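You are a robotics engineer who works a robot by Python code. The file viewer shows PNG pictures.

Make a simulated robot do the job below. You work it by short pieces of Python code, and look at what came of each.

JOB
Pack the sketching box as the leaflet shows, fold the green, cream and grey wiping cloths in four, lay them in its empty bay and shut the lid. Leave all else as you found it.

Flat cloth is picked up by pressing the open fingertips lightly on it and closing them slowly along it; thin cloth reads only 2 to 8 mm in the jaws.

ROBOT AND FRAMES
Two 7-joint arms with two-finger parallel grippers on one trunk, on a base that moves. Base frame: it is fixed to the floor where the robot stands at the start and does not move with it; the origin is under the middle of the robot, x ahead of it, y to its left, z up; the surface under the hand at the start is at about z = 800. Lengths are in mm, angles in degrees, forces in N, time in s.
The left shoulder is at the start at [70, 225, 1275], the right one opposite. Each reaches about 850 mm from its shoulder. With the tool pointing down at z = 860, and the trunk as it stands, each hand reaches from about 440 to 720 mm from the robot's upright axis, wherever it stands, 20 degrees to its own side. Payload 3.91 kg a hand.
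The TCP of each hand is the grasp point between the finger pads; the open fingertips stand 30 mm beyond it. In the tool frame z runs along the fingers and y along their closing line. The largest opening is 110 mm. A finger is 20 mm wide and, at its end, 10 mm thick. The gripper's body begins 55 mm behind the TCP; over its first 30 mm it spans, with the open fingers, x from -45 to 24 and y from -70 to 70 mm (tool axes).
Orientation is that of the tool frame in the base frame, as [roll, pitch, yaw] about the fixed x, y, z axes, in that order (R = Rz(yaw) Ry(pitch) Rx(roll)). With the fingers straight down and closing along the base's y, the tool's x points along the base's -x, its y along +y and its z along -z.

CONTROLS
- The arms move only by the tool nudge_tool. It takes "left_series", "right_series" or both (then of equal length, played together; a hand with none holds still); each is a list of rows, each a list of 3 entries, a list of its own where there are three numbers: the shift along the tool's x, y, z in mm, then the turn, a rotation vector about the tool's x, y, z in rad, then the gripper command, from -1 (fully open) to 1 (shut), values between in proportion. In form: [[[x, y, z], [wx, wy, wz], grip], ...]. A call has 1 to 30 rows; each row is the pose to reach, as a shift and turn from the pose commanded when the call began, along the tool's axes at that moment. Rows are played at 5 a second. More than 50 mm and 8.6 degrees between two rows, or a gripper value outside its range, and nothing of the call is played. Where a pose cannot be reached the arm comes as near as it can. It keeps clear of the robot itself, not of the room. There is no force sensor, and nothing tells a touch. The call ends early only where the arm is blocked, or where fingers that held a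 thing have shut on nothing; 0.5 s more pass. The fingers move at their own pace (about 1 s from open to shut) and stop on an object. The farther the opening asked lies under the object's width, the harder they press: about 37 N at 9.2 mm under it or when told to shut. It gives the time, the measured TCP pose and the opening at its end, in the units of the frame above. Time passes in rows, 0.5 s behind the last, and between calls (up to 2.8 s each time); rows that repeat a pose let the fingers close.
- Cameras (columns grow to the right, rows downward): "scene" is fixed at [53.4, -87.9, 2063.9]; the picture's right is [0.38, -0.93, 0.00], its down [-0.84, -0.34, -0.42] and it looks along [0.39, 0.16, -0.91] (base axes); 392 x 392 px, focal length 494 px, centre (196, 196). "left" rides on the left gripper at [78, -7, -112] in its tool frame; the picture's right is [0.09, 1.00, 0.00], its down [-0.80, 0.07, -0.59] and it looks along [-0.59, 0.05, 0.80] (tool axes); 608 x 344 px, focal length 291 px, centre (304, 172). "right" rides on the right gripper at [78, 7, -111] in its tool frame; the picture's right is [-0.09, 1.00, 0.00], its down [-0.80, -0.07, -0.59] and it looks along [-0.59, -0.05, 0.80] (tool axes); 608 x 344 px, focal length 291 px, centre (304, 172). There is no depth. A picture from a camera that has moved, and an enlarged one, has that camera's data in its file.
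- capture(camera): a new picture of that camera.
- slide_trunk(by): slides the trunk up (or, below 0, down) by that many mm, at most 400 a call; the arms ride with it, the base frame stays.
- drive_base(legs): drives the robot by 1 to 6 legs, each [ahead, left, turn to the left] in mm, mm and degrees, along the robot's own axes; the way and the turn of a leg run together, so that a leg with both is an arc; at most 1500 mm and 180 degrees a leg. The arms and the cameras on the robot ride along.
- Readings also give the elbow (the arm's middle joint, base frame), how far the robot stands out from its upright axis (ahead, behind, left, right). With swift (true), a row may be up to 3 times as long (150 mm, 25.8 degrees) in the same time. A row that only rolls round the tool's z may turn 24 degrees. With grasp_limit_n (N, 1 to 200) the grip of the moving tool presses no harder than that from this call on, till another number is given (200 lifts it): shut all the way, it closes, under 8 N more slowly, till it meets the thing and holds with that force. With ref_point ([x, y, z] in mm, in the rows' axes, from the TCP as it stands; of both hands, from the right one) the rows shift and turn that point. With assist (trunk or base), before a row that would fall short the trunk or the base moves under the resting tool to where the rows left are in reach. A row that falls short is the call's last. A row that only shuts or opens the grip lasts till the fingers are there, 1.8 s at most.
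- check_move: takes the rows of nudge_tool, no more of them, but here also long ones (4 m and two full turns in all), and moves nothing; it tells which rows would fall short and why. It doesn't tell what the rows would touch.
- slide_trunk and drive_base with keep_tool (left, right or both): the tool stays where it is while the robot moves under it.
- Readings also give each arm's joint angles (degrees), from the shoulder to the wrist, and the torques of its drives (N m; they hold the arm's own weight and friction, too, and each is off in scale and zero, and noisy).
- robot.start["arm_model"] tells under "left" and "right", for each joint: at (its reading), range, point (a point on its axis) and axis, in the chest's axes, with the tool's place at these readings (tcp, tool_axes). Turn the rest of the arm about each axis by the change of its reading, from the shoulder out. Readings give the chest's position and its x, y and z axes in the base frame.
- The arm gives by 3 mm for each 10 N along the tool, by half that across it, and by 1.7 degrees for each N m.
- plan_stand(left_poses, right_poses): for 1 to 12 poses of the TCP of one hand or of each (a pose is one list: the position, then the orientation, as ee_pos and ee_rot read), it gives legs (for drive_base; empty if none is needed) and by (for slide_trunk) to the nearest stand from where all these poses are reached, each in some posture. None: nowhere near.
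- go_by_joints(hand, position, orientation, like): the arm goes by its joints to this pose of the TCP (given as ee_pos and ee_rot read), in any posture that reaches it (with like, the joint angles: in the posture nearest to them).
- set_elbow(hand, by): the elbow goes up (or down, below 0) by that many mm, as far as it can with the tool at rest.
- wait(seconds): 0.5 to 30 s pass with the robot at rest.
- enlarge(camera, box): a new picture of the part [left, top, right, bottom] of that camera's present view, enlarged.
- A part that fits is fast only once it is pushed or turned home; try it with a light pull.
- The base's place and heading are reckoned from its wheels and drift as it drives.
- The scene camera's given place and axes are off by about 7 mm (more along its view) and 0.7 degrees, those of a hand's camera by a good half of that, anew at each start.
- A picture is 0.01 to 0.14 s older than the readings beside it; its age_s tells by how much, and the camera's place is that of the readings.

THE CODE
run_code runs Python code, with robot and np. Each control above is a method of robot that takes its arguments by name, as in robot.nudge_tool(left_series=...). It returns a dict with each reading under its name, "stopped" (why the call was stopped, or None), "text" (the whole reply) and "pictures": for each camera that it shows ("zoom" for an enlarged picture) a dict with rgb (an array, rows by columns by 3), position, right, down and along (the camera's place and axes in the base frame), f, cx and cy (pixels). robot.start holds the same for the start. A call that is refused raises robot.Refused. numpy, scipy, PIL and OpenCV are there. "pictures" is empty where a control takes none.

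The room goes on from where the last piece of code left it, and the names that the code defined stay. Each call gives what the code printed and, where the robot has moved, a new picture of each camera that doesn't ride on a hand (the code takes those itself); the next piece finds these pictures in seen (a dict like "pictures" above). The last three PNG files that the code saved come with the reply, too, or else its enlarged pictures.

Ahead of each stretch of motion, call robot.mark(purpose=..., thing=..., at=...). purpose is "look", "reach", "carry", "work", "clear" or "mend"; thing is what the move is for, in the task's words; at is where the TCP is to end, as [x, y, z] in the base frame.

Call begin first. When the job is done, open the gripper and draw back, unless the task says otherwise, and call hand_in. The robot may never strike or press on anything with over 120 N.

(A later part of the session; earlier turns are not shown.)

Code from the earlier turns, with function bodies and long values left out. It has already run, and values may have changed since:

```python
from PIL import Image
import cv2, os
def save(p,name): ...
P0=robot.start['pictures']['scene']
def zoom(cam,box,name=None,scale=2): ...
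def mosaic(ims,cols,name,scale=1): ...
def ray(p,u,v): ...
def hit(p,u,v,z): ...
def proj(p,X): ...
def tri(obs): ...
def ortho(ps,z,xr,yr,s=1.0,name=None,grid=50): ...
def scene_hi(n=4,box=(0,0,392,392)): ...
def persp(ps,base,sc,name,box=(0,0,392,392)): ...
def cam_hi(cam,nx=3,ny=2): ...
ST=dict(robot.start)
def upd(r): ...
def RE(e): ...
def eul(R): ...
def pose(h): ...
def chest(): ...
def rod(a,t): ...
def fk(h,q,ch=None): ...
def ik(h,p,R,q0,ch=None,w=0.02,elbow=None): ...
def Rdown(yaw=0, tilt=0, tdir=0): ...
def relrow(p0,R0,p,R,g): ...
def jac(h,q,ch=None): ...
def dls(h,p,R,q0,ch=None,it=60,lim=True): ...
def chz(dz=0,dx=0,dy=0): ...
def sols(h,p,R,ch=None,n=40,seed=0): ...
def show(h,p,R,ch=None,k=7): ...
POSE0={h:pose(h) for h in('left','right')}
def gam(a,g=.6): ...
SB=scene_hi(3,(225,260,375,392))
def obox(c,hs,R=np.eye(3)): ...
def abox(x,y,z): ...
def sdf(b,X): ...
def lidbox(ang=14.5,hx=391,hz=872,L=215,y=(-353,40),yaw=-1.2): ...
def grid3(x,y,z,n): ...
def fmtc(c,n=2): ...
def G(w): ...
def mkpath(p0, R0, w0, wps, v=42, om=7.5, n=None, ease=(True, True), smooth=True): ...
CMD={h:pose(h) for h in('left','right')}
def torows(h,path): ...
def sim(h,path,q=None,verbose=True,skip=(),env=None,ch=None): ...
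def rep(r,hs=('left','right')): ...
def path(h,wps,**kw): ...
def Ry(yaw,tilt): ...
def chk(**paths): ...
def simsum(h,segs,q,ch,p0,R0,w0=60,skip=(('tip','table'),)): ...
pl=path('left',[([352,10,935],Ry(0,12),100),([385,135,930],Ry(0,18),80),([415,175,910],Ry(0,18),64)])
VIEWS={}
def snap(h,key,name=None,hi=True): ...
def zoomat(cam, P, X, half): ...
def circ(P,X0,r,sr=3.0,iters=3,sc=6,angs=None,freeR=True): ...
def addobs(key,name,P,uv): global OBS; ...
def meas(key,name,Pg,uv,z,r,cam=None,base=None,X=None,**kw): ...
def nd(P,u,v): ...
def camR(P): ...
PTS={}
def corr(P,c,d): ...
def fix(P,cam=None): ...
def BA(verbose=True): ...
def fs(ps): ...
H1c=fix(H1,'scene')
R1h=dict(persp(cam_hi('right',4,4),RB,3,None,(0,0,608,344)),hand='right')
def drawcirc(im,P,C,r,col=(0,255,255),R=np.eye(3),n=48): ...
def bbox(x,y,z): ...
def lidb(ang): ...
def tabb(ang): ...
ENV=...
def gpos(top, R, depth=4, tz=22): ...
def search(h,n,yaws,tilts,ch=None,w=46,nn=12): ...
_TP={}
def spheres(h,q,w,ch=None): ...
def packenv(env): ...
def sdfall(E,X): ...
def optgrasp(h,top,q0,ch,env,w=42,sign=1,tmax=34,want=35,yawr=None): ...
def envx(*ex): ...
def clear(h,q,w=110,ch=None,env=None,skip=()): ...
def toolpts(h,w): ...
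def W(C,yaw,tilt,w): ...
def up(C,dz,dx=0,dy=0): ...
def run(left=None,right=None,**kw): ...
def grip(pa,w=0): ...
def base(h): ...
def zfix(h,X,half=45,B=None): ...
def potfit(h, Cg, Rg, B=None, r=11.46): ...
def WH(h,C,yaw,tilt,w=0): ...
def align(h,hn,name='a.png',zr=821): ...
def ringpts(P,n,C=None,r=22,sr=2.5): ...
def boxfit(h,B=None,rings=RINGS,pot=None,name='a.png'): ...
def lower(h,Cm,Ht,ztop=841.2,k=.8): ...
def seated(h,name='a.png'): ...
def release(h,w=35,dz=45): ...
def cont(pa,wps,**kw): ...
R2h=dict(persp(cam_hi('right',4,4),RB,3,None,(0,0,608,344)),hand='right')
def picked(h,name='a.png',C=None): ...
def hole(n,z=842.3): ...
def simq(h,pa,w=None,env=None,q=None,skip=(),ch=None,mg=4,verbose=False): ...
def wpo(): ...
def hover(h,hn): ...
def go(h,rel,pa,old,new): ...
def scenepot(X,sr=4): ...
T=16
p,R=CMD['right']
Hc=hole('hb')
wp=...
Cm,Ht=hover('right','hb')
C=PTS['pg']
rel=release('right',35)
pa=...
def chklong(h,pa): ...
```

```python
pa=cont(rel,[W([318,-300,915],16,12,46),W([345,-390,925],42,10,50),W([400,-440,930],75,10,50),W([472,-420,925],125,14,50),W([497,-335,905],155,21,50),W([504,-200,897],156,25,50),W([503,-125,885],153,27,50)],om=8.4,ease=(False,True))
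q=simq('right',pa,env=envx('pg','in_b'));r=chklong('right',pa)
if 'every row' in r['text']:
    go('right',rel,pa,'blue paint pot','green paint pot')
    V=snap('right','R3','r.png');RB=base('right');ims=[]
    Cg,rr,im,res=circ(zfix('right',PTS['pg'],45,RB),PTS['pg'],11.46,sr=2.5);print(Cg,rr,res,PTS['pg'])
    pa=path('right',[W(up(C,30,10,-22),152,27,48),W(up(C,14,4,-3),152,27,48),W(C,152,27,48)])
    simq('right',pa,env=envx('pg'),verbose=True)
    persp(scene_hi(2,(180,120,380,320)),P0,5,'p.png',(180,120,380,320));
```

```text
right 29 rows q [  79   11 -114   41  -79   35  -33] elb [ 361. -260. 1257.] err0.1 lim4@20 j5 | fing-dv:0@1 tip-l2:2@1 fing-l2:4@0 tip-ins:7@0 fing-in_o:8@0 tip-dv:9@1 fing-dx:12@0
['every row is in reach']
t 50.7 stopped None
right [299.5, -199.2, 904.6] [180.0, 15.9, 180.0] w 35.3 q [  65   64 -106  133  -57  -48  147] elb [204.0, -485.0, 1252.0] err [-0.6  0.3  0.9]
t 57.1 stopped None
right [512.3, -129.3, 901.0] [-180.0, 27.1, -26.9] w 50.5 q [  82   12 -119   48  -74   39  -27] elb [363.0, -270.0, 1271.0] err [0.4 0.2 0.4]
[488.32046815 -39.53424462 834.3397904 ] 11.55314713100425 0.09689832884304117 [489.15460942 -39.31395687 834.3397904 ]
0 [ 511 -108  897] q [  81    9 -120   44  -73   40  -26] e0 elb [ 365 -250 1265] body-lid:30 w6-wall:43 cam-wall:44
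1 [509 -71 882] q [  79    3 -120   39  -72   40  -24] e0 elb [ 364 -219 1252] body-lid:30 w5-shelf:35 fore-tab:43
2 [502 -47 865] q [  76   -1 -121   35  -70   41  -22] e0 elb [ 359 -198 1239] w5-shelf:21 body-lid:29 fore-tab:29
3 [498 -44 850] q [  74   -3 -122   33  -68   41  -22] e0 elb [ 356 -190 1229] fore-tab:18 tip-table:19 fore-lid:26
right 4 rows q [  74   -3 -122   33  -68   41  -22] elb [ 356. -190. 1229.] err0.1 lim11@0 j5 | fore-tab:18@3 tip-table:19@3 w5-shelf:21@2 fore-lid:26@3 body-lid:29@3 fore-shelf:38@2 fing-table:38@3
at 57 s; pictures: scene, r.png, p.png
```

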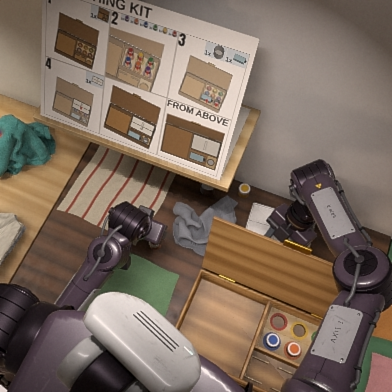

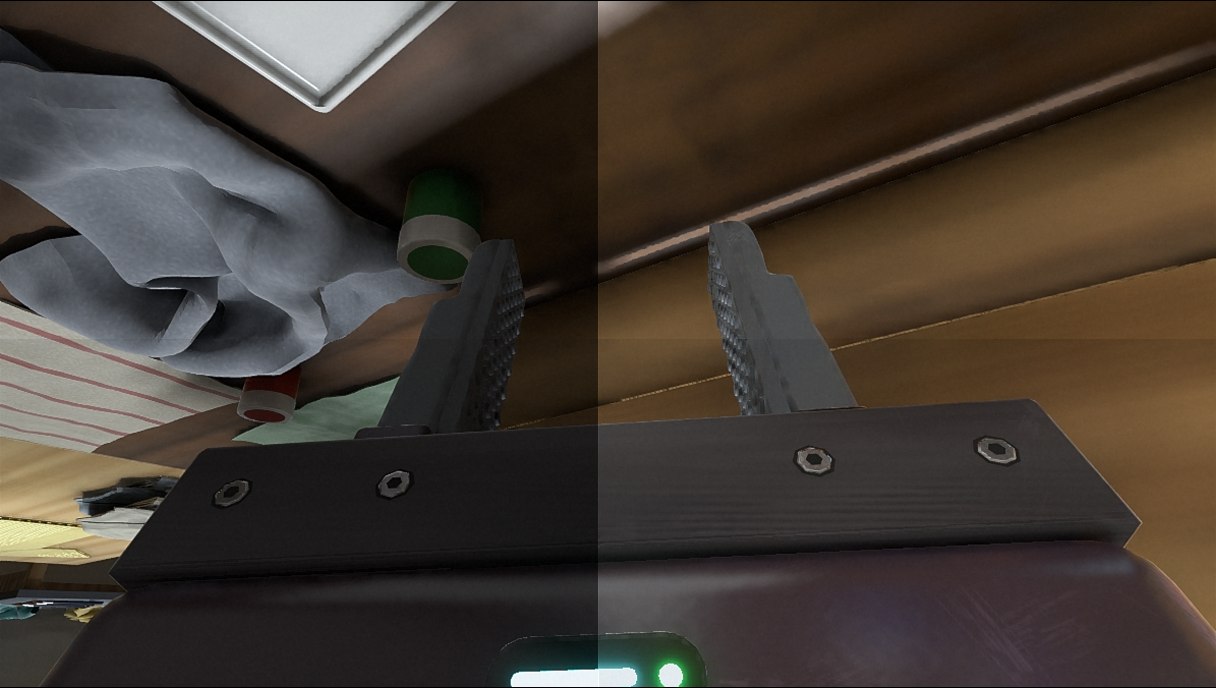

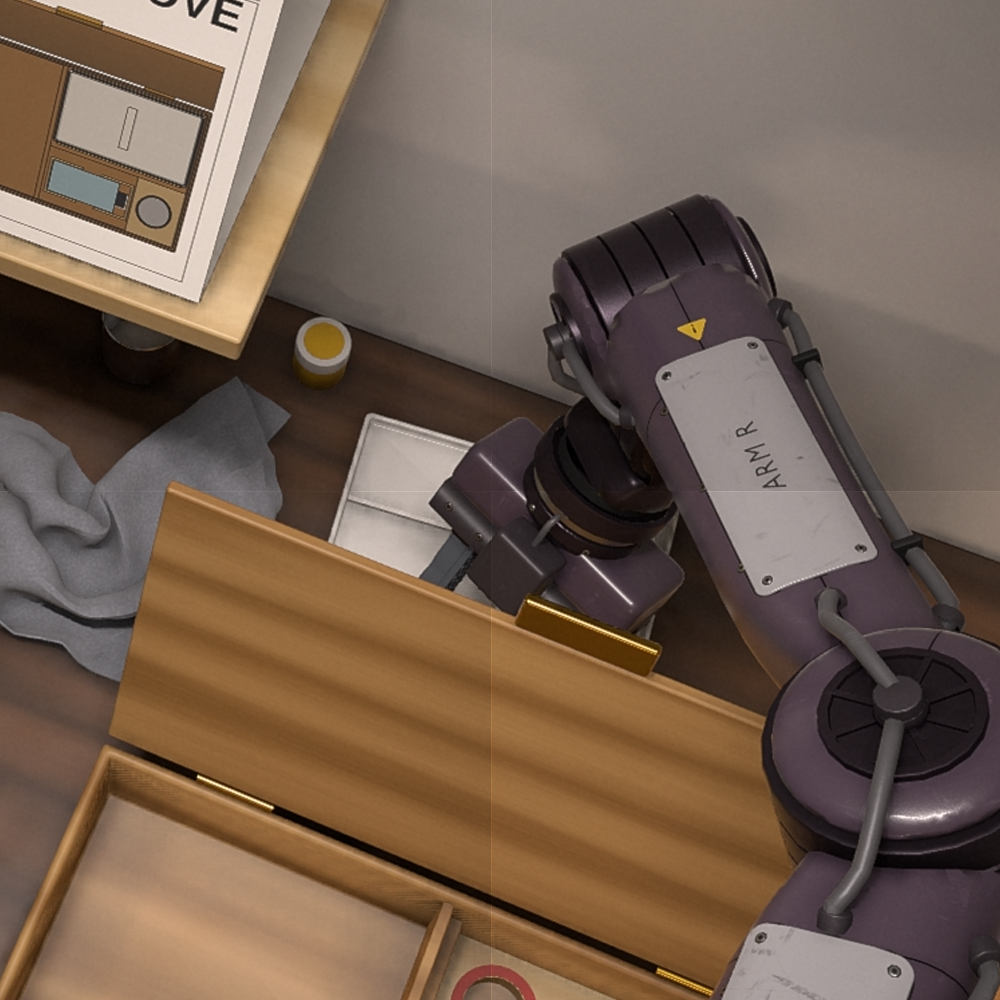

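```python
C=(PTS['pg']+Cg)/2;T=27
pa=path('right',[W(up(C,30,10,-22),153,T,48),W(up(C,14,4,-3),153,T,48),W(C,153,T,48)])
r=chk(right=pa);assert 'every row' in r['text']
robot.mark(purpose='reach',thing='green paint pot',at=pa[-1][0].round().tolist())
run(right=grip(pa));Cm=picked('right',C=C)
ENV.pop('pg');Hc=hole('hg')
wp=[WH('right',c,y,t) for c,y,t in((up(C,24,7,-12),153,T),([503,-125,885],153,T),([504,-200,897],156,25),([497,-335,905],155,21),([472,-420,920],125,15),([400,-440,925],75,14),([350,-395,922],35,19),(up(Hc,66,-8,-8),5,25),(up(Hc,22),0,T))]
pa=path('right',wp,om=8.4);simq('right',pa,30,verbose=True);r=chklong('right',pa)
```

```text
['every row is in reach']
t 60.3 stopped None
right [498.1, -43.1, 850.5] [-180.0, 27.1, -26.8] w 29.4 q [  74   -3 -122   34  -69   41  -22] elb [355.0, -193.0, 1231.0] err [0.5 0.9 0.6]
pot [489.52 -38.97 834.87] exp [488.74 -39.42 834.34] in tool [-1.36  0.18 18.25] 0.09
0 [503 -52 870] q [  77   -1 -121   36  -71   41  -23] e0 elb [ 360 -200 1242] w5-shelf:21 body-lid:29 fore-tab:33
1 [509 -86 890] q [  80    5 -119   42  -73   39  -26] e0 elb [ 365 -232 1258] body-lid:30 w6-wall:46 cam-wall:46
2 [ 511 -125  900] q [  81   11 -119   45  -74   39  -28] e0 elb [ 364 -261 1268] body-lid:30 w6-wall:43 cam-wall:44
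3 [ 512 -165  908] q [  83   16 -120   49  -75   38  -32] e0 elb [ 361 -288 1278] body-lid:30 cam-wall:43 w6-wall:43
4 [ 512 -205  913] q [  85   21 -122   52  -75   37  -36] e0 elb [ 356 -311 1287] body-lid:29 cam-wall:42 w6-wall:45
5 [ 511 -246  916] q [  86   25 -123   53  -75   36  -39] e0 elb [ 348 -334 1293] body-lid:27 cam-wall:45 w6-wall:48
6 [ 509 -286  918] q [  87   29 -124   54  -74   36  -42] e0 elb [ 340 -354 1298] body-lid:23 w6-lid:48 cam-wall:48
7 [ 506 -326  920] q [  88   33 -126   54  -74   35  -45] e0 elb [ 330 -373 1302] body-lid:27 w6-lid:42 roll-lid:46
8 [ 501 -359  924] q [  89   39 -125   56  -73   34  -43] e0 elb [ 315 -397 1306] body-lid:31 roll-lid:40 w6-lid:43
9 [ 494 -388  929] q [  90   45 -123   59  -72   31  -38] e0 elb [ 296 -421 1309] body-lid:36 roll-lid:42 w6-lid:53
10 [ 485 -411  934] q [  90   51 -121   62  -71   28  -32] e0 elb [ 274 -443 1312] body-lid:43 roll-lid:50 w6-lid:67
11 [ 476 -424  937] q [  90   57 -119   67  -70   25  -25] e0 elb [ 251 -462 1314] body-lid:46 roll-lid:56 tip-lid:74
12 [ 466 -430  939] q [  90   61 -116   71  -69   23  -17] e0 elb [ 232 -475 1313] body-lid:48 roll-lid:59 tip-lid:72
13 [ 454 -435  940] q [  89   66 -115   75  -68   21   -9] e0 elb [ 211 -487 1313] body-lid:50 roll-lid:63 tip-lid:71
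14 [ 441 -439  941] q [  89   70 -113   79  -67   19   -1] e0 elb [ 189 -498 1313] body-lid:53 roll-lid:68 tip-lid:70
15 [ 428 -443  942] q [  88   75 -112   84  -65   16    7] e0 elb [ 166 -507 1313] body-lid:56 tip-lid:71 roll-lid:73
16 [ 414 -445  942] q [  88   80 -111   89  -63   14   15] e0 elb [ 144 -513 1313] body-lid:60 tip-lid:71 fing-lid:76
17 [ 402 -446  942] q [  87   84 -110   93  -62   12   23] e0 elb [ 123 -517 1313] body-lid:64 tip-lid:72 fing-lid:78
18 [ 389 -444  942] q [  87   88 -110   97  -59   10   30] e0 elb [ 101 -520 1314] body-lid:68 tip-lid:71 fing-lid:78
19 [ 375 -438  942] q [  86   92 -111  102  -56    7   39] e0 elb [  79 -522 1315] tip-lid:69 body-lid:70 tip-rw:72
20 [ 362 -428  941] q [  86   96 -111  108  -53    4   47] e0 elb [  58 -522 1317] tip-rw:64 tip-lid:65 tip-bw:69
21 [ 351 -415  940] q [  85   99 -113  113  -49    1   55] e0 elb [  41 -520 1318] tip-rw:55 tip-lid:62 tip-bw:65
22 [ 345 -402  939] q [  85  101 -114  117  -46   -4   64] e0 elb [  30 -519 1318] tip-rw:48 tip-lid:58 tip-bw:59
23 [ 342 -385  938] q [  85  102 -116  121  -42   -9   72] e0 elb [  25 -518 1318] tip-rw:38 tip-lid:50 tip-bw:53
24 [ 341 -360  935] q [  84  101 -119  126  -37  -17   81] e0 elb [  28 -519 1318] tip-rw:35 tip-lid:40 tip-bw:47
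25 [ 339 -335  931] q [  83   99 -122  130  -32  -25   91] e0 elb [  41 -520 1316] tip-rw:31 tip-lid:37 tip-bw:42
26 [ 339 -317  924] q [  82   95 -125  131  -27  -33   99] e0 elb [  60 -522 1313] tip-rw:24 tip-bw:38 tip-lid:38
27 [ 343 -310  896] q [  79   88 -129  128  -17  -37  100] e0 elb [  93 -521 1306] tip-rw:10 fing-rw:15 tip-bw:16
28 [ 346 -309  880] q [  77   84 -131  125  -12  -38  101] e0 elb [ 112 -519 1300] fing-rw:3 tip-l1:6 tip-rw:12
right 29 rows q [  77   84 -131  125  -12  -38  101] elb [ 112. -519. 1300.] err0.1 lim9@4 j5 | fing-rw:3@28 tip-l1:6@28 tip-rw:10@27 tip-bw:13@28 w5-shelf:21@0 fing-l1:23@28 body-lid:23@6
['every row is in reach']
at 60 s; pictures: scene, a.png
```

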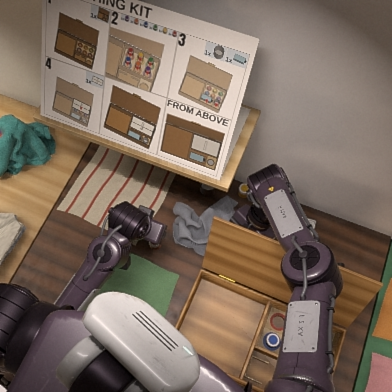

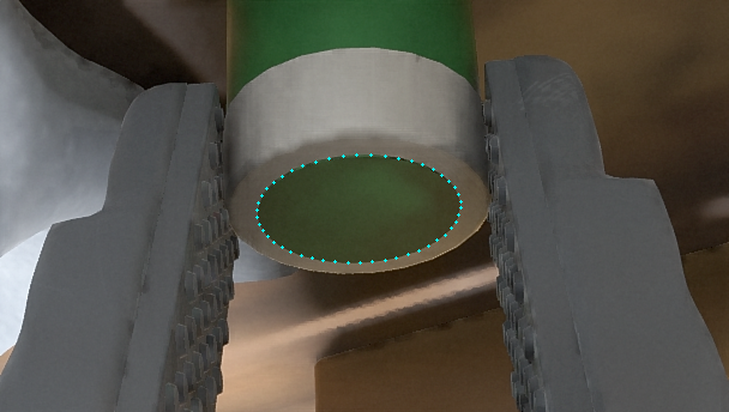

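```python
robot.mark(purpose='carry',thing='green paint pot',at=WH('right',Hc,0,T)[0].round().tolist())
run(right=pa);Cm,Ht=hover('right','hg')
```

```text
t 66.5 stopped None
right [345.5, -310.5, 880.8] [179.7, 26.7, 179.9] w 29.4 q [  69   86 -122  126  -14  -38  101] elb [104.0, -523.0, 1296.0] err [-0.8 -1.8  0.9]
box offset [-0.01  0.33  0.26  0.02] {'hg': 70, 'hy': 104, 'hr': 119} res 0.06
pot [ 356.67 -310.23  864.76] in tool [-2.77  0.19 19.34] ring-pot [ -0.85   2.04 -43.51]
at 66 s; pictures: scene, a.png
```

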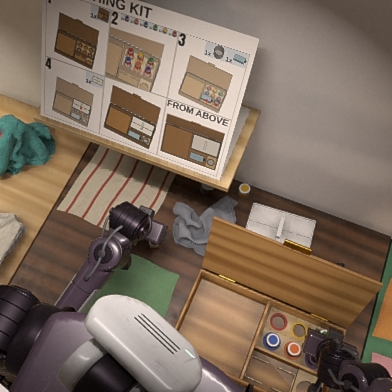

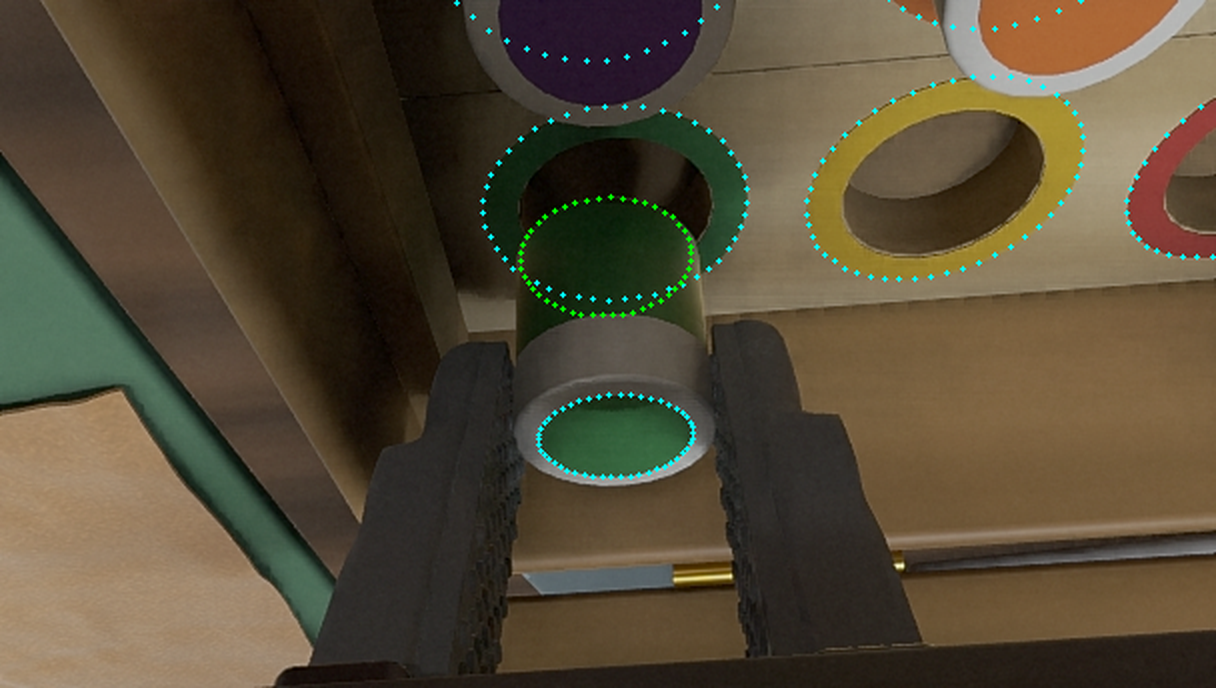

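```python
def lower2(h,Cm,Ht,ztop=842.0):
    pm,Rm=pose(h);tgt=pm+np.r_[(Ht-Cm)[:2],0];p,R=CMD[h];d=(tgt-pm)*.7;dz=ztop-Cm[2]
    run(**{h:[(p+[d[0],d[1],-3],R,0),(p+[d[0],d[1],-6],R,0)]})
    pm2=pose(h)[0];d2=(tgt-pm2)*.8;print('left over',(tgt-pm2)[:2].round(2));p2=CMD[h][0];z=p[2]+dz
    return run(**{h:[(np.r_[p2[:2]+d2[:2],p2[2]+(z-p2[2])*f],R,0) for f in(.15,.5,.85,1)]})
Cm2=Cm+[-.7,0,0]
lower2('right',Cm2,Ht);seated('right')
ENV['in_g']=obox([*PTS['hg'][:2],825],[14,14,17])
```

```text
t 67.9 stopped None
right [346.4, -307.3, 874.8] [179.7, 26.7, -180.0] w 29.4 q [  68   84 -122  125  -12  -39  101] elb [111.0, -522.0, 1293.0] err [ 0.2 -0.   0.9]
left over [-1.05 -1.16]
t 68.9 stopped None
right [345.6, -308.4, 858.6] [179.7, 26.8, -180.0] w 29.4 q [  66   82 -123  122   -9  -38  100] elb [120.0, -519.0, 1286.0] err [ 0.3 -0.2  1.4]
pot [ 356.95 -308.15  842.46] in tool [-2.86  0.15 19.52] was [-1.36  0.18 18.25]
at 69 s; pictures: scene, a.png
```

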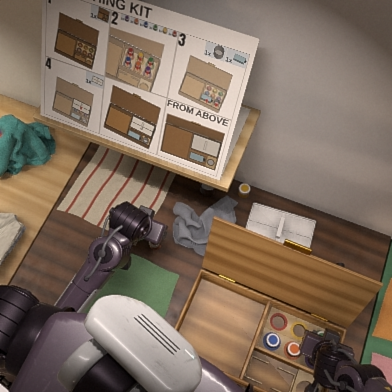

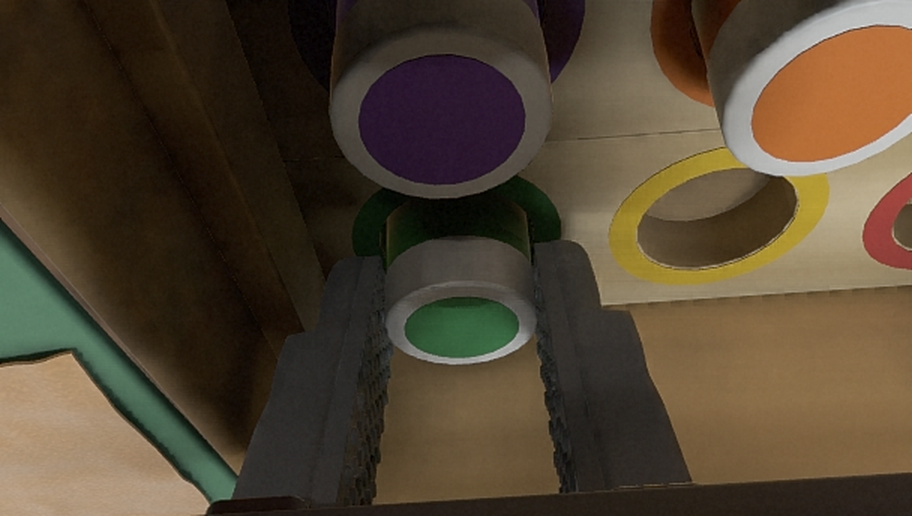

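```python
Rc=fix(VIEWS['R0']);p,R=POSE0['right']
for uv in((1032,268),(1080,268),(1120,325),(1164,332),(1215,390),(1308,492),(465,315),(420,380),(385,388),(350,435),(265,545)):
    o,d=ray(Rc,*uv);o=R.T@(o-p);d=R.T@d;print(uv,(o+d*(9.5-o[0])/d[0]).round(1))
ortho(fs(SB),816,(180,300),(-365,-145),6,'a.png',grid=10)
a=ortho(fix(R1h),826,(440,590),(-385,-270),5,'b.png',grid=10);b=ortho(fix(R2h),826,(440,590),(-385,-270),5,'c.png',grid=10)
mosaic([np.array(Image.open('b.png')),gam(np.array(Image.open('c.png')))],2,'b.png');os.remove('c.png')
```

```text
(1032, 268) [ 9.5 55.3 29.8]
(1080, 268) [ 9.5 64.3 28. ]
(1120, 325) [ 9.5 63.1  4.2]
(1164, 332) [ 9.5 69.1  0.7]
(1215, 390) [  9.5  68.9 -17.3]
(1308, 492) [  9.5  69.  -40.7]
(465, 315) [  9.5 -63.6  28.8]
(420, 380) [  9.5 -63.4   3.1]
(385, 388) [  9.5 -69.3   1.2]
(350, 435) [  9.5 -69.1 -13.1]
(265, 545) [  9.5 -69.3 -38.5]
at 69 s; pictures: a.png, b.png
```

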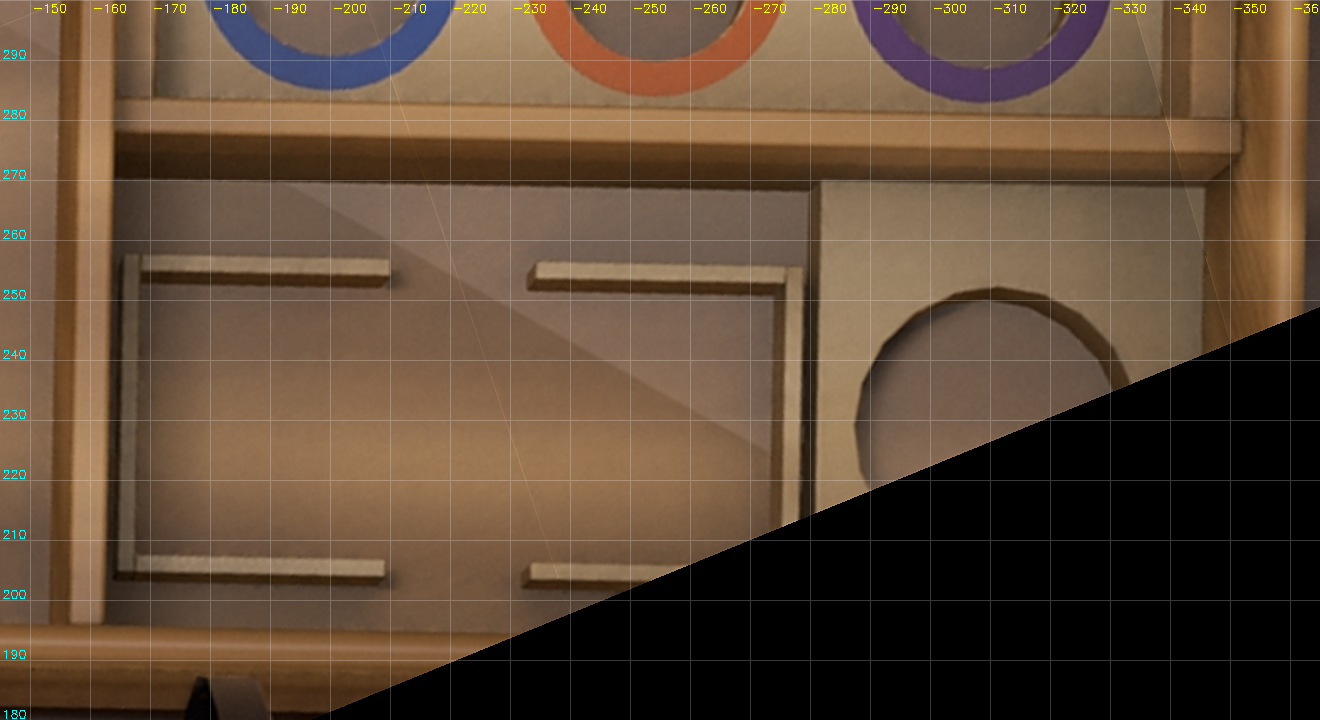

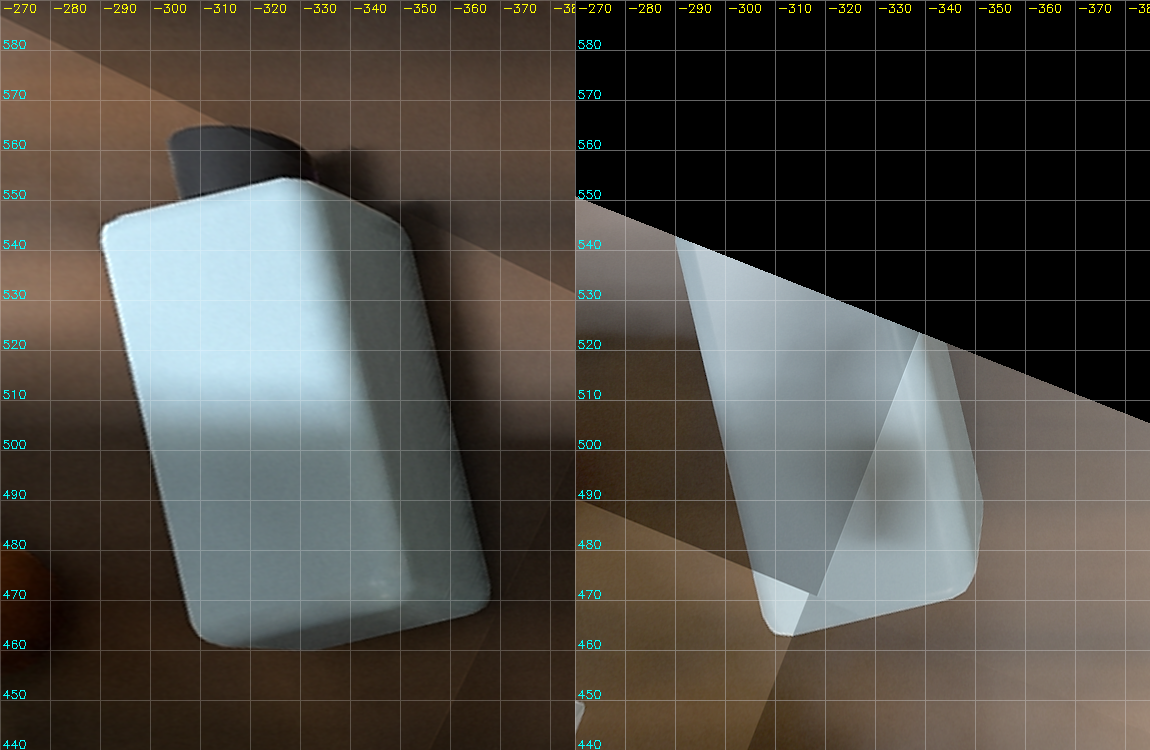

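```python
def toolpts(h,w):
    s=-7 if h=='left' else 7
    cam=np.array([78,s,-112])+grid3((-17,17),(-17,17),(-2,28),(3,3,2))@np.array([[.8,0,.59],[0,1,0],[.59,0,-.8]])
    return {'tip':np.vstack([grid3((-10,10),(k*w/2,k*(w/2+10)),(3,30),(2,2,4)) for k in(1,-1)]),
     'fing':np.vstack([grid3((-11,11),(k*w/2,k*(w/2+15.5)),(-55,3),(2,2,6)) for k in(1,-1)]),
     'body':np.vstack([grid3((-45,24),(-70,70),(-120,-55),(4,8,4)),grid3((-25,20),(-w/2-27,w/2+27),(-80,-55),(2,2,2))]),'cam':cam}
_TP.clear()
ENV['fw']=bbox((-151,-142.5),(-100,279),(800,869));ENV['dx']=bbox((-60.5,-54),(-92,92),(800,847))
ENV['rw']=bbox((-151,61),(-100,-91.5),(800,869));ENV['lw']=bbox((-151,61),(270.5,279),(800,869));ENV['dv']=bbox((-143,53),(91.5,97.5),(800,867))
ENV['wall']=abox((698,800),(-1200,1200),(700,2000))
print('cup',hit(H1c,624,590,800).round(),hit(H1c,603,558,845).round(),hit(H1c,645,566,845).round())
def wseq(T1,T2,y2):
    Cr,Cy,Hr,Hy=PTS['pr'],PTS['py'],hole('hr'),hole('hy')
    return [('red',[W(up(Cr,35,-3),0,T1,48),W(Cr,0,T1,48)]),
 ('hr',[W(up(Cr,55,-10,-5),-2,T1,30),W([362,80,920],-5,T1,30),W([345,-60,922],-8,T1,30),W(up(Hr,70,-6,12),-8,T1,30),W(Hr,-8,T1,30)]),
 ('yel',[W(up(Hr,65,-5),-8,T1,40),W([345,-40,915],-10,24,44),W([390,115,905],-15,28,46),W([540,105,895],y2,T2,46),W(up(Cy,32,-22,12),y2,T2,46),W(Cy,y2,T2,46)]),
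 ('hy',[W(up(Cy,40,-22,12),y2,T2,30),W([540,105,900],y2,T2,30),W([390,115,915],-15,28,30),W([345,-60,922],-15,30,30),W(up(Hy,70,-6,12),-22,T2,30),W(Hy,-22,T2,30)]),
 ('cuphole',[W(up(Hy,70,-6,12),-22,T2,46),W([260,-200,925],-60,30,46),W([228,-310,915],-90,30,46),W([228,-310,855],-90,30,46)])]
for dz in(0,-45,-100):
    print('dz',dz);ch=chz(dz);q=np.array(ST['left_joint angles'],float);last=(CMD['left'][0]+[0,0,dz],CMD['left'][1],64)
    for n,wps in wseq(20,35,-22):
        pa=mkpath(*last,wps);print(n,end=' ');q=simq('left',pa,q=q,ch=ch,env=envx('pr','py','table'));last=pa[-1]
```

```text
cup [620.  93. 800.] [623. 117. 845.] [630.  78. 845.]
dz 0
red left 4 rows q [-15   9 -14 110   4 -74  13] elb [  12.  268. 1028.] err0.0 lim22@0 j4 | body-lid:78@3 body-lw:82@3 body-bw:82@3 w6-shelf:84@0 roll-shelf:91@0 w6-leaf:101@0 body-shelf:103@0
hr left 14 rows q [ 21 -10 -75  75   7 -83  61] elb [ 178.  153. 1050.] err0.1 lim13@13 j2 | tip-l2:4@13 fing-dv:5@13 tip-ins:6@13 fing-l2:7@13 tip-dv:11@11 tip-bw:11@13 fing-bw:19@13
yel left 19 rows q [ 29  -6 -23  54  -7 -48  10] elb [ 230.  189. 1069.] err0.1 lim13@1 j2 | tip-wall:6@18 tip-l2:6@0 tip-pal:8@18 fing-dv:9@0 w6-lid:10@15 body-wall:10@18 tip-dv:10@0
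hy left 21 rows q [ 28 -12 -92  71  14 -70  60] elb [ 206.  144. 1065.] err0.1 lim11@20 j2 | tip-ins:5@20 tip-bw:6@20 w6-lid:9@1 tip-in_g:12@20 fing-in_o:12@20 tip-in_o:13@20 tip-wall:15@0
cuphole left 14 rows q [ 10 -14 -66  76 -30 -61   9] elb [ 127.  134. 1040.] err0.0 lim7@11 j2 | fing-fw:2@13 tip-bw:6@0 tip-fw:7@13 tip-dx:9@13 fing-dx:15@13 tip-in_g:20@0 tip-rw:21@13
dz -45
red left 3 rows q [-14   9 -14 117   4 -81  13] elb [ 15. 269. 983.] err0.0 lim22@0 j4 | body-lid:78@2 body-lw:82@2 body-bw:82@2 w6-shelf:97@0 w6-lid:106@2 fing-lid:107@0 fing-bw:109@2
hr left 14 rows q [ 22 -10 -73  82   0 -90  65] elb [ 185.  154. 1007.] err0.1 lim11@3 j4 | tip-l2:4@13 fing-dv:5@13 tip-ins:6@13 fing-l2:7@13 tip-dv:11@11 tip-bw:11@13 fing-bw:19@13
yel left 19 rows q [ 26  -9 -18  63  -2 -56   0] elb [ 218.  174. 1019.] err0.1 lim10@8 j4 | tip-wall:6@18 tip-l2:6@0 tip-pal:8@18 fing-dv:9@0 w6-lid:9@15 body-wall:10@18 tip-dv:10@0
hy left 21 rows q [ 33 -11 -90  78   1 -77  70] elb [ 227.  151. 1031.] err0.1 lim8@9 j4 | tip-ins:5@20 tip-bw:6@20 w6-lid:10@1 tip-in_g:12@20 fing-in_o:12@20 tip-in_o:13@20 w5-lid:13@0
cuphole left 14 rows q [ 21 -15 -70  79 -50 -60  36] elb [ 179.  130. 1012.] err0.1 lim4@11 j2 | fing-fw:2@13 tip-bw:6@0 tip-fw:7@13 tip-dx:9@13 fing-dx:15@13 tip-in_g:20@0 tip-rw:21@13
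dz -100
red left 4 rows q [-12   9 -14 124   4 -91  12] elb [ 27. 267. 925.] err0.0 lim17@1 j4 | body-lid:78@3 body-lw:82@3 body-bw:82@3 w6-shelf:102@1 fing-lid:105@0 fing-bw:105@0 fing-lw:105@0
hr left 14 rows q [ 23 -12 -71  88   1 -98  62] elb [189. 147. 956.] err6.6 lim4@6 j6 | tip-l2:4@13 fing-dv:5@13 tip-ins:6@13 fing-l2:7@13 tip-dv:11@11 tip-bw:11@13 fing-bw:19@13
yel left 19 rows q [ 25 -14 -14  71   7 -64 -13] elb [211. 149. 967.] err0.0 lim4@8 j4 | w5-lid:0@17 tip-wall:6@18 fore-lid:6@18 tip-l2:6@0 tip-pal:8@18 fing-dv:9@0 body-wall:10@18
hy left 21 rows q [ 29 -13 -88  83  32 -83  37] elb [210. 138. 970.] err0.1 lim4@9 j4 | w5-lid:-1@0 tip-ins:5@20 tip-bw:6@20 fore-lid:6@0 w6-lid:12@2 tip-in_g:12@20 fing-in_o:12@20
cuphole left 14 rows q [  2 -19 -60  90 -33 -78   4] elb [ 88. 112. 943.] err22.9 lim4@10 j2 | fing-fw:-0@13 tip-fw:2@12 tip-bw:6@0 tip-dx:10@13 fing-dx:14@13 tip-in_g:20@0 fing-bw:22@0
at 69 s; pictures: none, as the robot has not moved
```

```python
rel=release('right',36)
Cb=np.array([516,-321.5,826.])
pa=cont(rel,[W([345,-385,925],25,17,62),W([398,-440,930],72,11,62),W([475,-425,925],130,10,62),W([512,-365,905],172,10,62),W(up(Cb,58),193,10,62)],om=8.4,ease=(False,True))
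q=simq('right',pa,env=envx('in_g'));r=chk(right=pa)
Cg,rr,im,res=circ(zfix('left',PTS['pr'],45),PTS['pr'],11.46,sr=2.5);print(Cg.round(2),rr,res,PTS['pr'].round(2))
assert 'every row' in r['text']
go('right',rel,pa,'green paint pot','bottle')
C=PTS['pr'];T=20
pl=path('left',[W(up(C,35,-3),0,T,48),W(C,0,T,48)]);pl=[(a,b,48) for a,b,c in pl];r=chk(left=pl)
assert 'every row' in r['text'] and np.linalg.norm(Cg-C)<2
robot.mark(purpose='reach',thing='red paint pot',at=pl[-1][0].round().tolist())
run(left=grip(pl),grasp_limit_n=18);Cm=picked('left',C=C)
snap('right','R4','r.png');
```

```text
right 28 rows q [  86   36 -118   64  -71   13  -74] elb [ 320. -387. 1295.] err0.1 lim9@20 j5 | tip-l1:2@0 fing-rw:4@0 fing-l1:5@0 tip-ins:6@0 tip-rw:9@1 tip-bw:14@0 fing-in_p:21@0
['right hand would fall short: row 26, 27, 28 (row 26: joint 5, 7 at its end (1 is at the shoulder); short by 6.0 mm and 108.0 degrees; another posture of the arm reaches the last pose; with assist the robot looks for a place from which the rows are in reach)']
[431.93 171.93 834.32] 11.456206692176082 0.007650562467370392 [431.44 171.76 834.32]
Traceback (most recent call last):
  File "code45", line 7, in <module>
    assert 'every row' in r['text']
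           ^^^^^^^^^^^^^^^^^^^^^^^^
AssertionError
at 69 s; pictures: scene, 322_zoom.png
```

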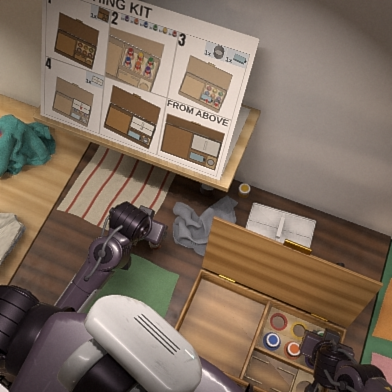

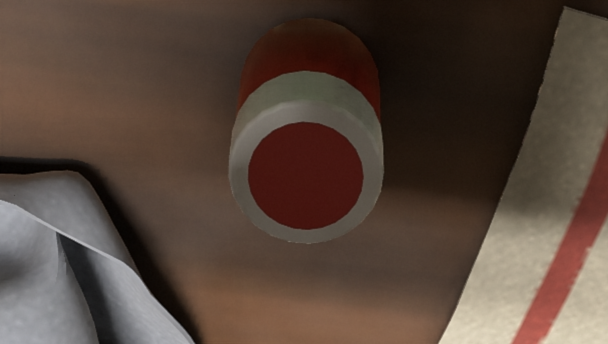

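```python
def torows(h,path):
    rows=[];prev=np.zeros(3)
    for p,R,w in path:
        r=relrow(*CMD[h],p,R,G(w));v=np.array(r[1]);n=np.linalg.norm(v)
        if n>1:
            v2=v-v/n*2*np.pi
            if np.linalg.norm(v2-prev)<np.linalg.norm(v-prev): v=v2
        prev=v;r[1]=v.tolist();rows.append(r)
    return rows
r=chk(right=pa)
assert 'every row' in r['text']
go('right',rel,pa,'green paint pot','bottle')
C=PTS['pr'];T=20
pl=path('left',[W(up(C,35,-3),0,T,48),W(C,0,T,48)]);pl=[(a,b,48) for a,b,c in pl];r=chk(left=pl)
assert 'every row' in r['text'] and np.linalg.norm(Cg-C)<2
robot.mark(purpose='reach',thing='red paint pot',at=pl[-1][0].round().tolist())
run(left=grip(pl),grasp_limit_n=18);Cm=picked('left',C=C)
snap('right','R4','r.png');
```

```text
['every row is in reach']
t 70.7 stopped None
right [345.9, -308.1, 902.7] [-179.8, 26.9, -179.9] w 36.3 q [  70   88 -118  130  -19  -39  103] elb [91.0, -524.0, 1302.0] err [0.6 0.1 0.5]
t 76.8 stopped None
right [519.5, -321.4, 902.6] [180.0, 10.0, 12.9] w 62.4 q [  87   38 -118   66  -71   12  -73] elb [318.0, -394.0, 1296.0] err [-0.2 -0.8  0.9]
['every row is in reach']
t 79.7 stopped None
left [422.5, 172.7, 851.0] [180.0, 19.8, -179.8] w 29.4 q [-16   9 -14 111   4 -74  12] elb [7.0, 267.0, 1029.0] err [-1.4  0.9  0. ]
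pot [430.38 172.72 834.94] exp [431.44 171.76 834.32] in tool [-1.97 -0.01 17.78] 0.0
at 80 s; pictures: scene, a.png, r.png
```

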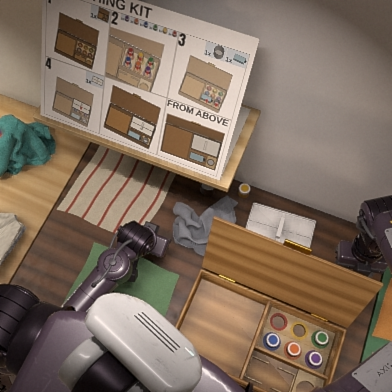

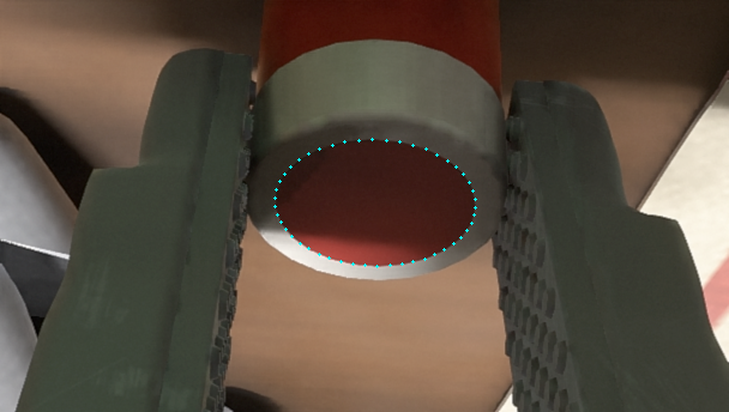

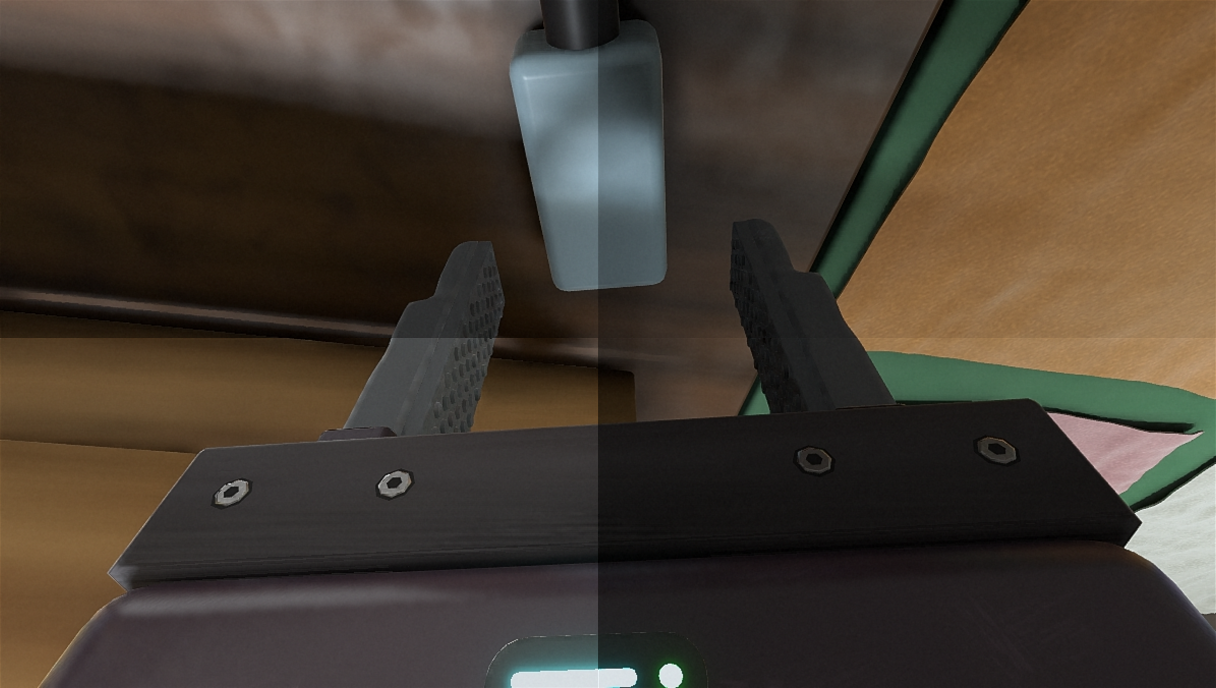

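```python
ENV.pop('pr');Hc=hole('hr');T=20
wp=[WH('left',c,y,t) for c,y,t in((up(C,55,-10,-10),-1,T),([358,80,918],-3,T),([345,-60,920],-4,T),(up(Hc,70,-6,14),-4,T),(up(Hc,22),-3,T))]
pl=path('left',wp);simq('left',pl,30);r=chk(left=pl)
assert 'every row' in r['text']
robot.mark(purpose='carry',thing='red paint pot',at=WH('left',Hc,-3,T)[0].round().tolist())
run(left=pl);Cm,Ht=hover('left','hr')
```

```text
left 13 rows q [ 22 -11 -76  77  10 -88  64] elb [ 185.  149. 1052.] err0.1 lim12@12 j2 | tip-l2:6@12 fing-dv:10@12 tip-dv:11@11 tip-bw:14@12 fing-bw:25@12 tip-ins:28@12 tip-lid:28@11
["left hand would fall short: row 11, 12, 13 (row 11: the arm would meet the robot's body; short by 13.0 mm and 0.0 degrees; no clear posture reaches the last pose from here; it does with the base -71.0 mm ahead and -71.0 to the left; it does with the tool turned by [-14.0, 1.0, -5.0] degrees about the base axes; with assist the robot looks for a place from which the rows are in reach)"]
Traceback (most recent call last):
  File "code47", line 5, in <module>
    assert 'every row' in r['text']
           ^^^^^^^^^^^^^^^^^^^^^^^^
AssertionError
at 80 s; pictures: scene
```

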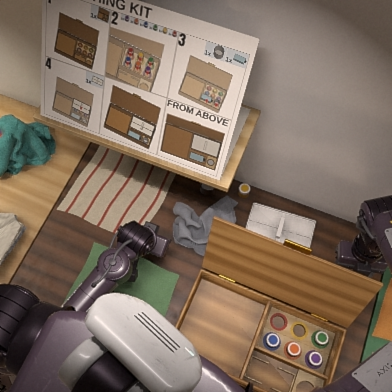

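```python
def PL(w): return [*map(float,w[0]),*map(float,eul(w[1]))]
def ps(left=None,right=None):
    kw={}
    if left: kw['left_poses']=[PL(w) for w in left]
    if right: kw['right_poses']=[PL(w) for w in right]
    return robot.plan_stand(**kw)['text'].split('\n')[:2]
for yaw in(-3,-15,-30):
    print('red',yaw,ps([W(up(hole('hr'),dz),yaw,20,0) for dz in(0,65)]))
for yaw in(-10,-30):
    print('yel',yaw,ps([W(up(hole('hy'),dz),yaw,34,0) for dz in(0,65)]))
    print('yel+pick',yaw,ps([W(up(hole('hy'),dz),yaw,34,0) for dz in(0,65)]+[W(PTS['py'],-20,34,0)]))
for yaw in(-90,-60,-30,0):
  for t in(15,30):
    print('cup',yaw,t,ps([W([228,-310,z],yaw,t,0) for z in(855,915)]))
print('all',ps([W([228,-310,z],-90,25,0) for z in(855,915)]+[W([628,97,850],0,25,0),W(PTS['py'],-20,34,0),W(hole('hy'),-15,34,0),W(hole('hr'),-3,20,0)]))
```

```text
red -3 ['legs: [[0.0, -75.0, 0.0]]', 'by: 0.0']
red -15 ['legs: [[0.0, -75.0, 0.0]]', 'by: 0.0']
red -30 ['legs: [[75.0, 0.0, 0.0]]', 'by: 0.0']
yel -10 ['legs: [[0.0, -75.0, 0.0]]', 'by: 0.0']
yel+pick -10 ['legs: [[75.0, -75.0, 0.0]]', 'by: 0.0']
yel -30 ['legs: [[0.0, -75.0, 0.0]]', 'by: 0.0']
yel+pick -30 ['legs: [[75.0, -75.0, 0.0]]', 'by: 0.0']
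cup -90 15 ['legs: [[0.0, -75.0, 0.0]]', 'by: -100.0']
cup -90 30 ['legs: [[0.0, -75.0, 0.0]]', 'by: 0.0']
cup -60 15 ['legs: [[-75.0, -150.0, 0.0]]', 'by: 0.0']
cup -60 30 ['legs: [[0.0, -75.0, 0.0]]', 'by: 0.0']
cup -30 15 ['legs: [[-75.0, -150.0, 0.0]]', 'by: 0.0']
cup -30 30 ['legs: [[-75.0, -75.0, 0.0]]', 'by: 0.0']
cup 0 15 ['legs: [[-75.0, -150.0, 0.0]]', 'by: 0.0']
cup 0 30 ['legs: [[-75.0, -150.0, 0.0]]', 'by: 0.0']
all ['legs: [[0.0, -75.0, 0.0]]', 'by: -100.0']
at 80 s; pictures: scene
```

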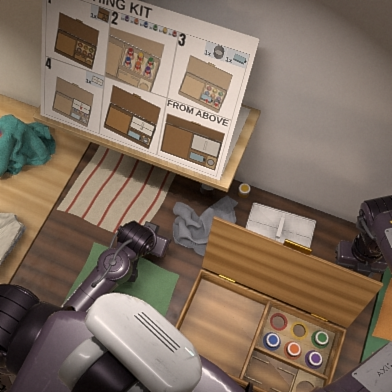

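```python
Rc=fix(R1h,'right')
def zpx(u,v): # pixel of the earlier enlarged picture -> R1h pixel
    return 3*(608-249.6+u/1520*249.6),3*(180+v/860*141)
for uv in((1365,330),(1290,430),(1415,258),(1270,425)):
    print(uv,[hit(Rc,*zpx(*uv),z).round() for z in(800,770)])
Rc=fix(R2h,'right');print([hit(Rc,u*1.5,v*1.5,800).round() for u,v in((1045,405),(1216,378))])
CUP=np.array([628,97,850.])
def seq(dy,cy=-90,ct=28):
    Cr,Cy,Hr,Hy=PTS['pr'],PTS['py'],hole('hr'),hole('hy');T1,T2,y2=20,35,-20
    s=[('hr',[W(up(Cr,55,-10,-5),-2,T1,30),W([358,80,920],-3,T1,30),W(up(Hr,70,-6,12),-4,T1,30),W(Hr,-3,T1,30)]),
 ('yel',[W(up(Hr,65,-5),-4,T1,40),W([345,-40,915],-8,24,44),W([395,140,905],-12,28,46),W([545,135,900],y2,T2,46),W(up(Cy,36,-26,14),y2,T2,46),W(Cy,y2,T2,46)]),
 ('hy',[W(up(Cy,40,-26,14),y2,T2,30),W([545,135,905],y2,T2,30),W([395,140,915],-15,28,30),W([345,-60,922],-15,30,30),W(up(Hy,70,-6,12),-15,T2,30),W(Hy,-15,T2,30)]),
 ('cup',[W(up(Hy,70,-6,12),-15,T2,46),W([345,-60,922],-10,30,60),W([395,140,915],-10,28,60),W(up(CUP,35,-20,10),-10,ct,60),W(CUP,-10,ct,60)]),
 ('cuphole',[W(up(CUP,50,-20,10),-10,ct,44),W([395,140,930],-10,28,44),W([330,-60,935],-30,28,44),W([260,-220,935],cy+20,ct,44),W([228,-310,925],cy,ct,44),W([228,-310,858],cy,ct,44)])]
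    return s
for dy in(-80,-100):
    print('dy',dy);ch=chz(0,0,dy);q=np.array(ST['left_joint angles'],float);last=(CMD['left'][0]+[0,dy,0],CMD['left'][1],30);allw=[]
    for n,wps in seq(dy):
        pa=mkpath(*last,wps);print(n,end=' ');q=simq('left',pa,q=q,ch=ch,env=envx('py','table'));last=pa[-1];allw+=wps
    sh=[(p-[0,dy,0],R,w) for p,R,w in allw]
    chk(left=sh[:16]);chk(left=sh[:2]+sh[-6:])
```

```text
(1365, 330) [array([105., 327., 800.]), array([ 67., 427., 770.])]
(1290, 430) [array([103., 456., 800.]), array([ 64., 569., 770.])]
(1415, 258) [array([108., 251., 800.]), array([ 70., 342., 770.])]
(1270, 425) [array([113., 443., 800.]), array([ 76., 555., 770.])]
[array([ 107., -541.,  800.]), array([ 107., -647.,  800.])]
dy -80
hr left 15 rows q [ 19   3 -73  91   0 -86  70] elb [ 173.  146. 1036.] err0.1 lim11@5 j4 | tip-l2:5@13 fing-dv:6@13 tip-ins:6@14 fing-l2:7@14 tip-dv:11@12 tip-bw:13@14 body-lid:18@0
yel left 20 rows q [ 23  -2 -12  62 -11 -50   3] elb [ 208.  131. 1052.] err0.1 lim11@8 j4 | tip-wall:7@19 tip-l2:7@0 tip-pal:8@19 w6-lid:8@16 w5-lid:8@18 fing-dv:10@0 tip-dv:11@0
hy left 22 rows q [ 30   1 -95  86  21 -76  62] elb [ 219.  130. 1058.] err0.1 lim5@8 j2 | tip-ins:5@21 w6-lid:6@1 tip-bw:8@21 w5-lid:8@0 tip-in_g:12@21 tip-in_o:16@21 fing-in_o:16@21
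cup left 19 rows q [ 16   1  -4  77 -11 -65   5] elb [ 172.  149. 1036.] err0.0 lim9@9 j4 | tip-bw:10@0 w6-shelf:12@15 tip-in_g:17@0 tip-lid:26@0 fing-bw:26@0 tip-in_o:27@0 tip-ins:28@0
cuphole left 23 rows q [ -3  -5 -57  93 -29 -70  -5] elb [  65.  102. 1022.] err0.1 lim7@7 j2 | w6-shelf:-2@2 fing-fw:3@22 tip-fw:8@22 tip-dx:10@22 w6-leaf:15@1 fing-dx:19@22 tip-rw:21@22
['every row is in reach']
["left hand would fall short: row 7 (row 7: the arm would meet the robot's body; short by 21.0 mm and 4.0 degrees; another posture of the arm reaches the last pose; with assist the robot looks for a place from which the rows are in reach)"]
dy -100
hr left 15 rows q [ 18   7 -71  94  -2 -86  71] elb [ 167.  144. 1035.] err0.1 lim10@5 j4 | body-lid:-0@0 tip-l2:5@13 tip-ins:6@14 fing-dv:6@13 fing-l2:7@14 tip-dv:12@12 tip-bw:13@14
yel left 20 rows q [ 23  -2  -9  63 -12 -51   2] elb [ 205.  115. 1050.] err0.1 lim6@10 j2 | tip-wall:7@19 tip-l2:7@0 w5-lid:7@18 tip-pal:8@19 w6-lid:8@16 fing-dv:10@0 fore-lid:11@19
hy left 22 rows q [ 30   4 -96  90  21 -76  62] elb [ 222.  130. 1059.] err0.1 lim4@7 j2 | tip-ins:5@21 w6-lid:6@1 w5-lid:7@0 tip-bw:8@21 tip-in_g:12@21 fore-lid:16@0 tip-in_o:16@21
cup left 19 rows q [ 16   3  -2  77 -16 -64   8] elb [ 172.  140. 1036.] err0.1 lim4@11 j2 | tip-bw:10@0 w6-shelf:11@15 tip-in_g:17@0 tip-lid:26@0 fing-bw:26@0 tip-in_o:27@0 tip-ins:28@0
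cuphole left 23 rows q [  4   0 -59  95 -45 -66  16] elb [ 101.  108. 1020.] err0.1 lim4@6 j2 | w6-shelf:-3@2 fing-fw:3@22 tip-fw:8@22 tip-dx:10@22 w6-leaf:14@1 fing-dx:19@22 tip-rw:21@22
['every row is in reach']
["left hand would fall short: row 7 (row 7: the arm would meet the robot's body; short by 11.0 mm and 2.0 degrees; another posture of the arm reaches the last pose; with assist the robot looks for a place from which the rows are in reach)"]
at 80 s; pictures: scene
```

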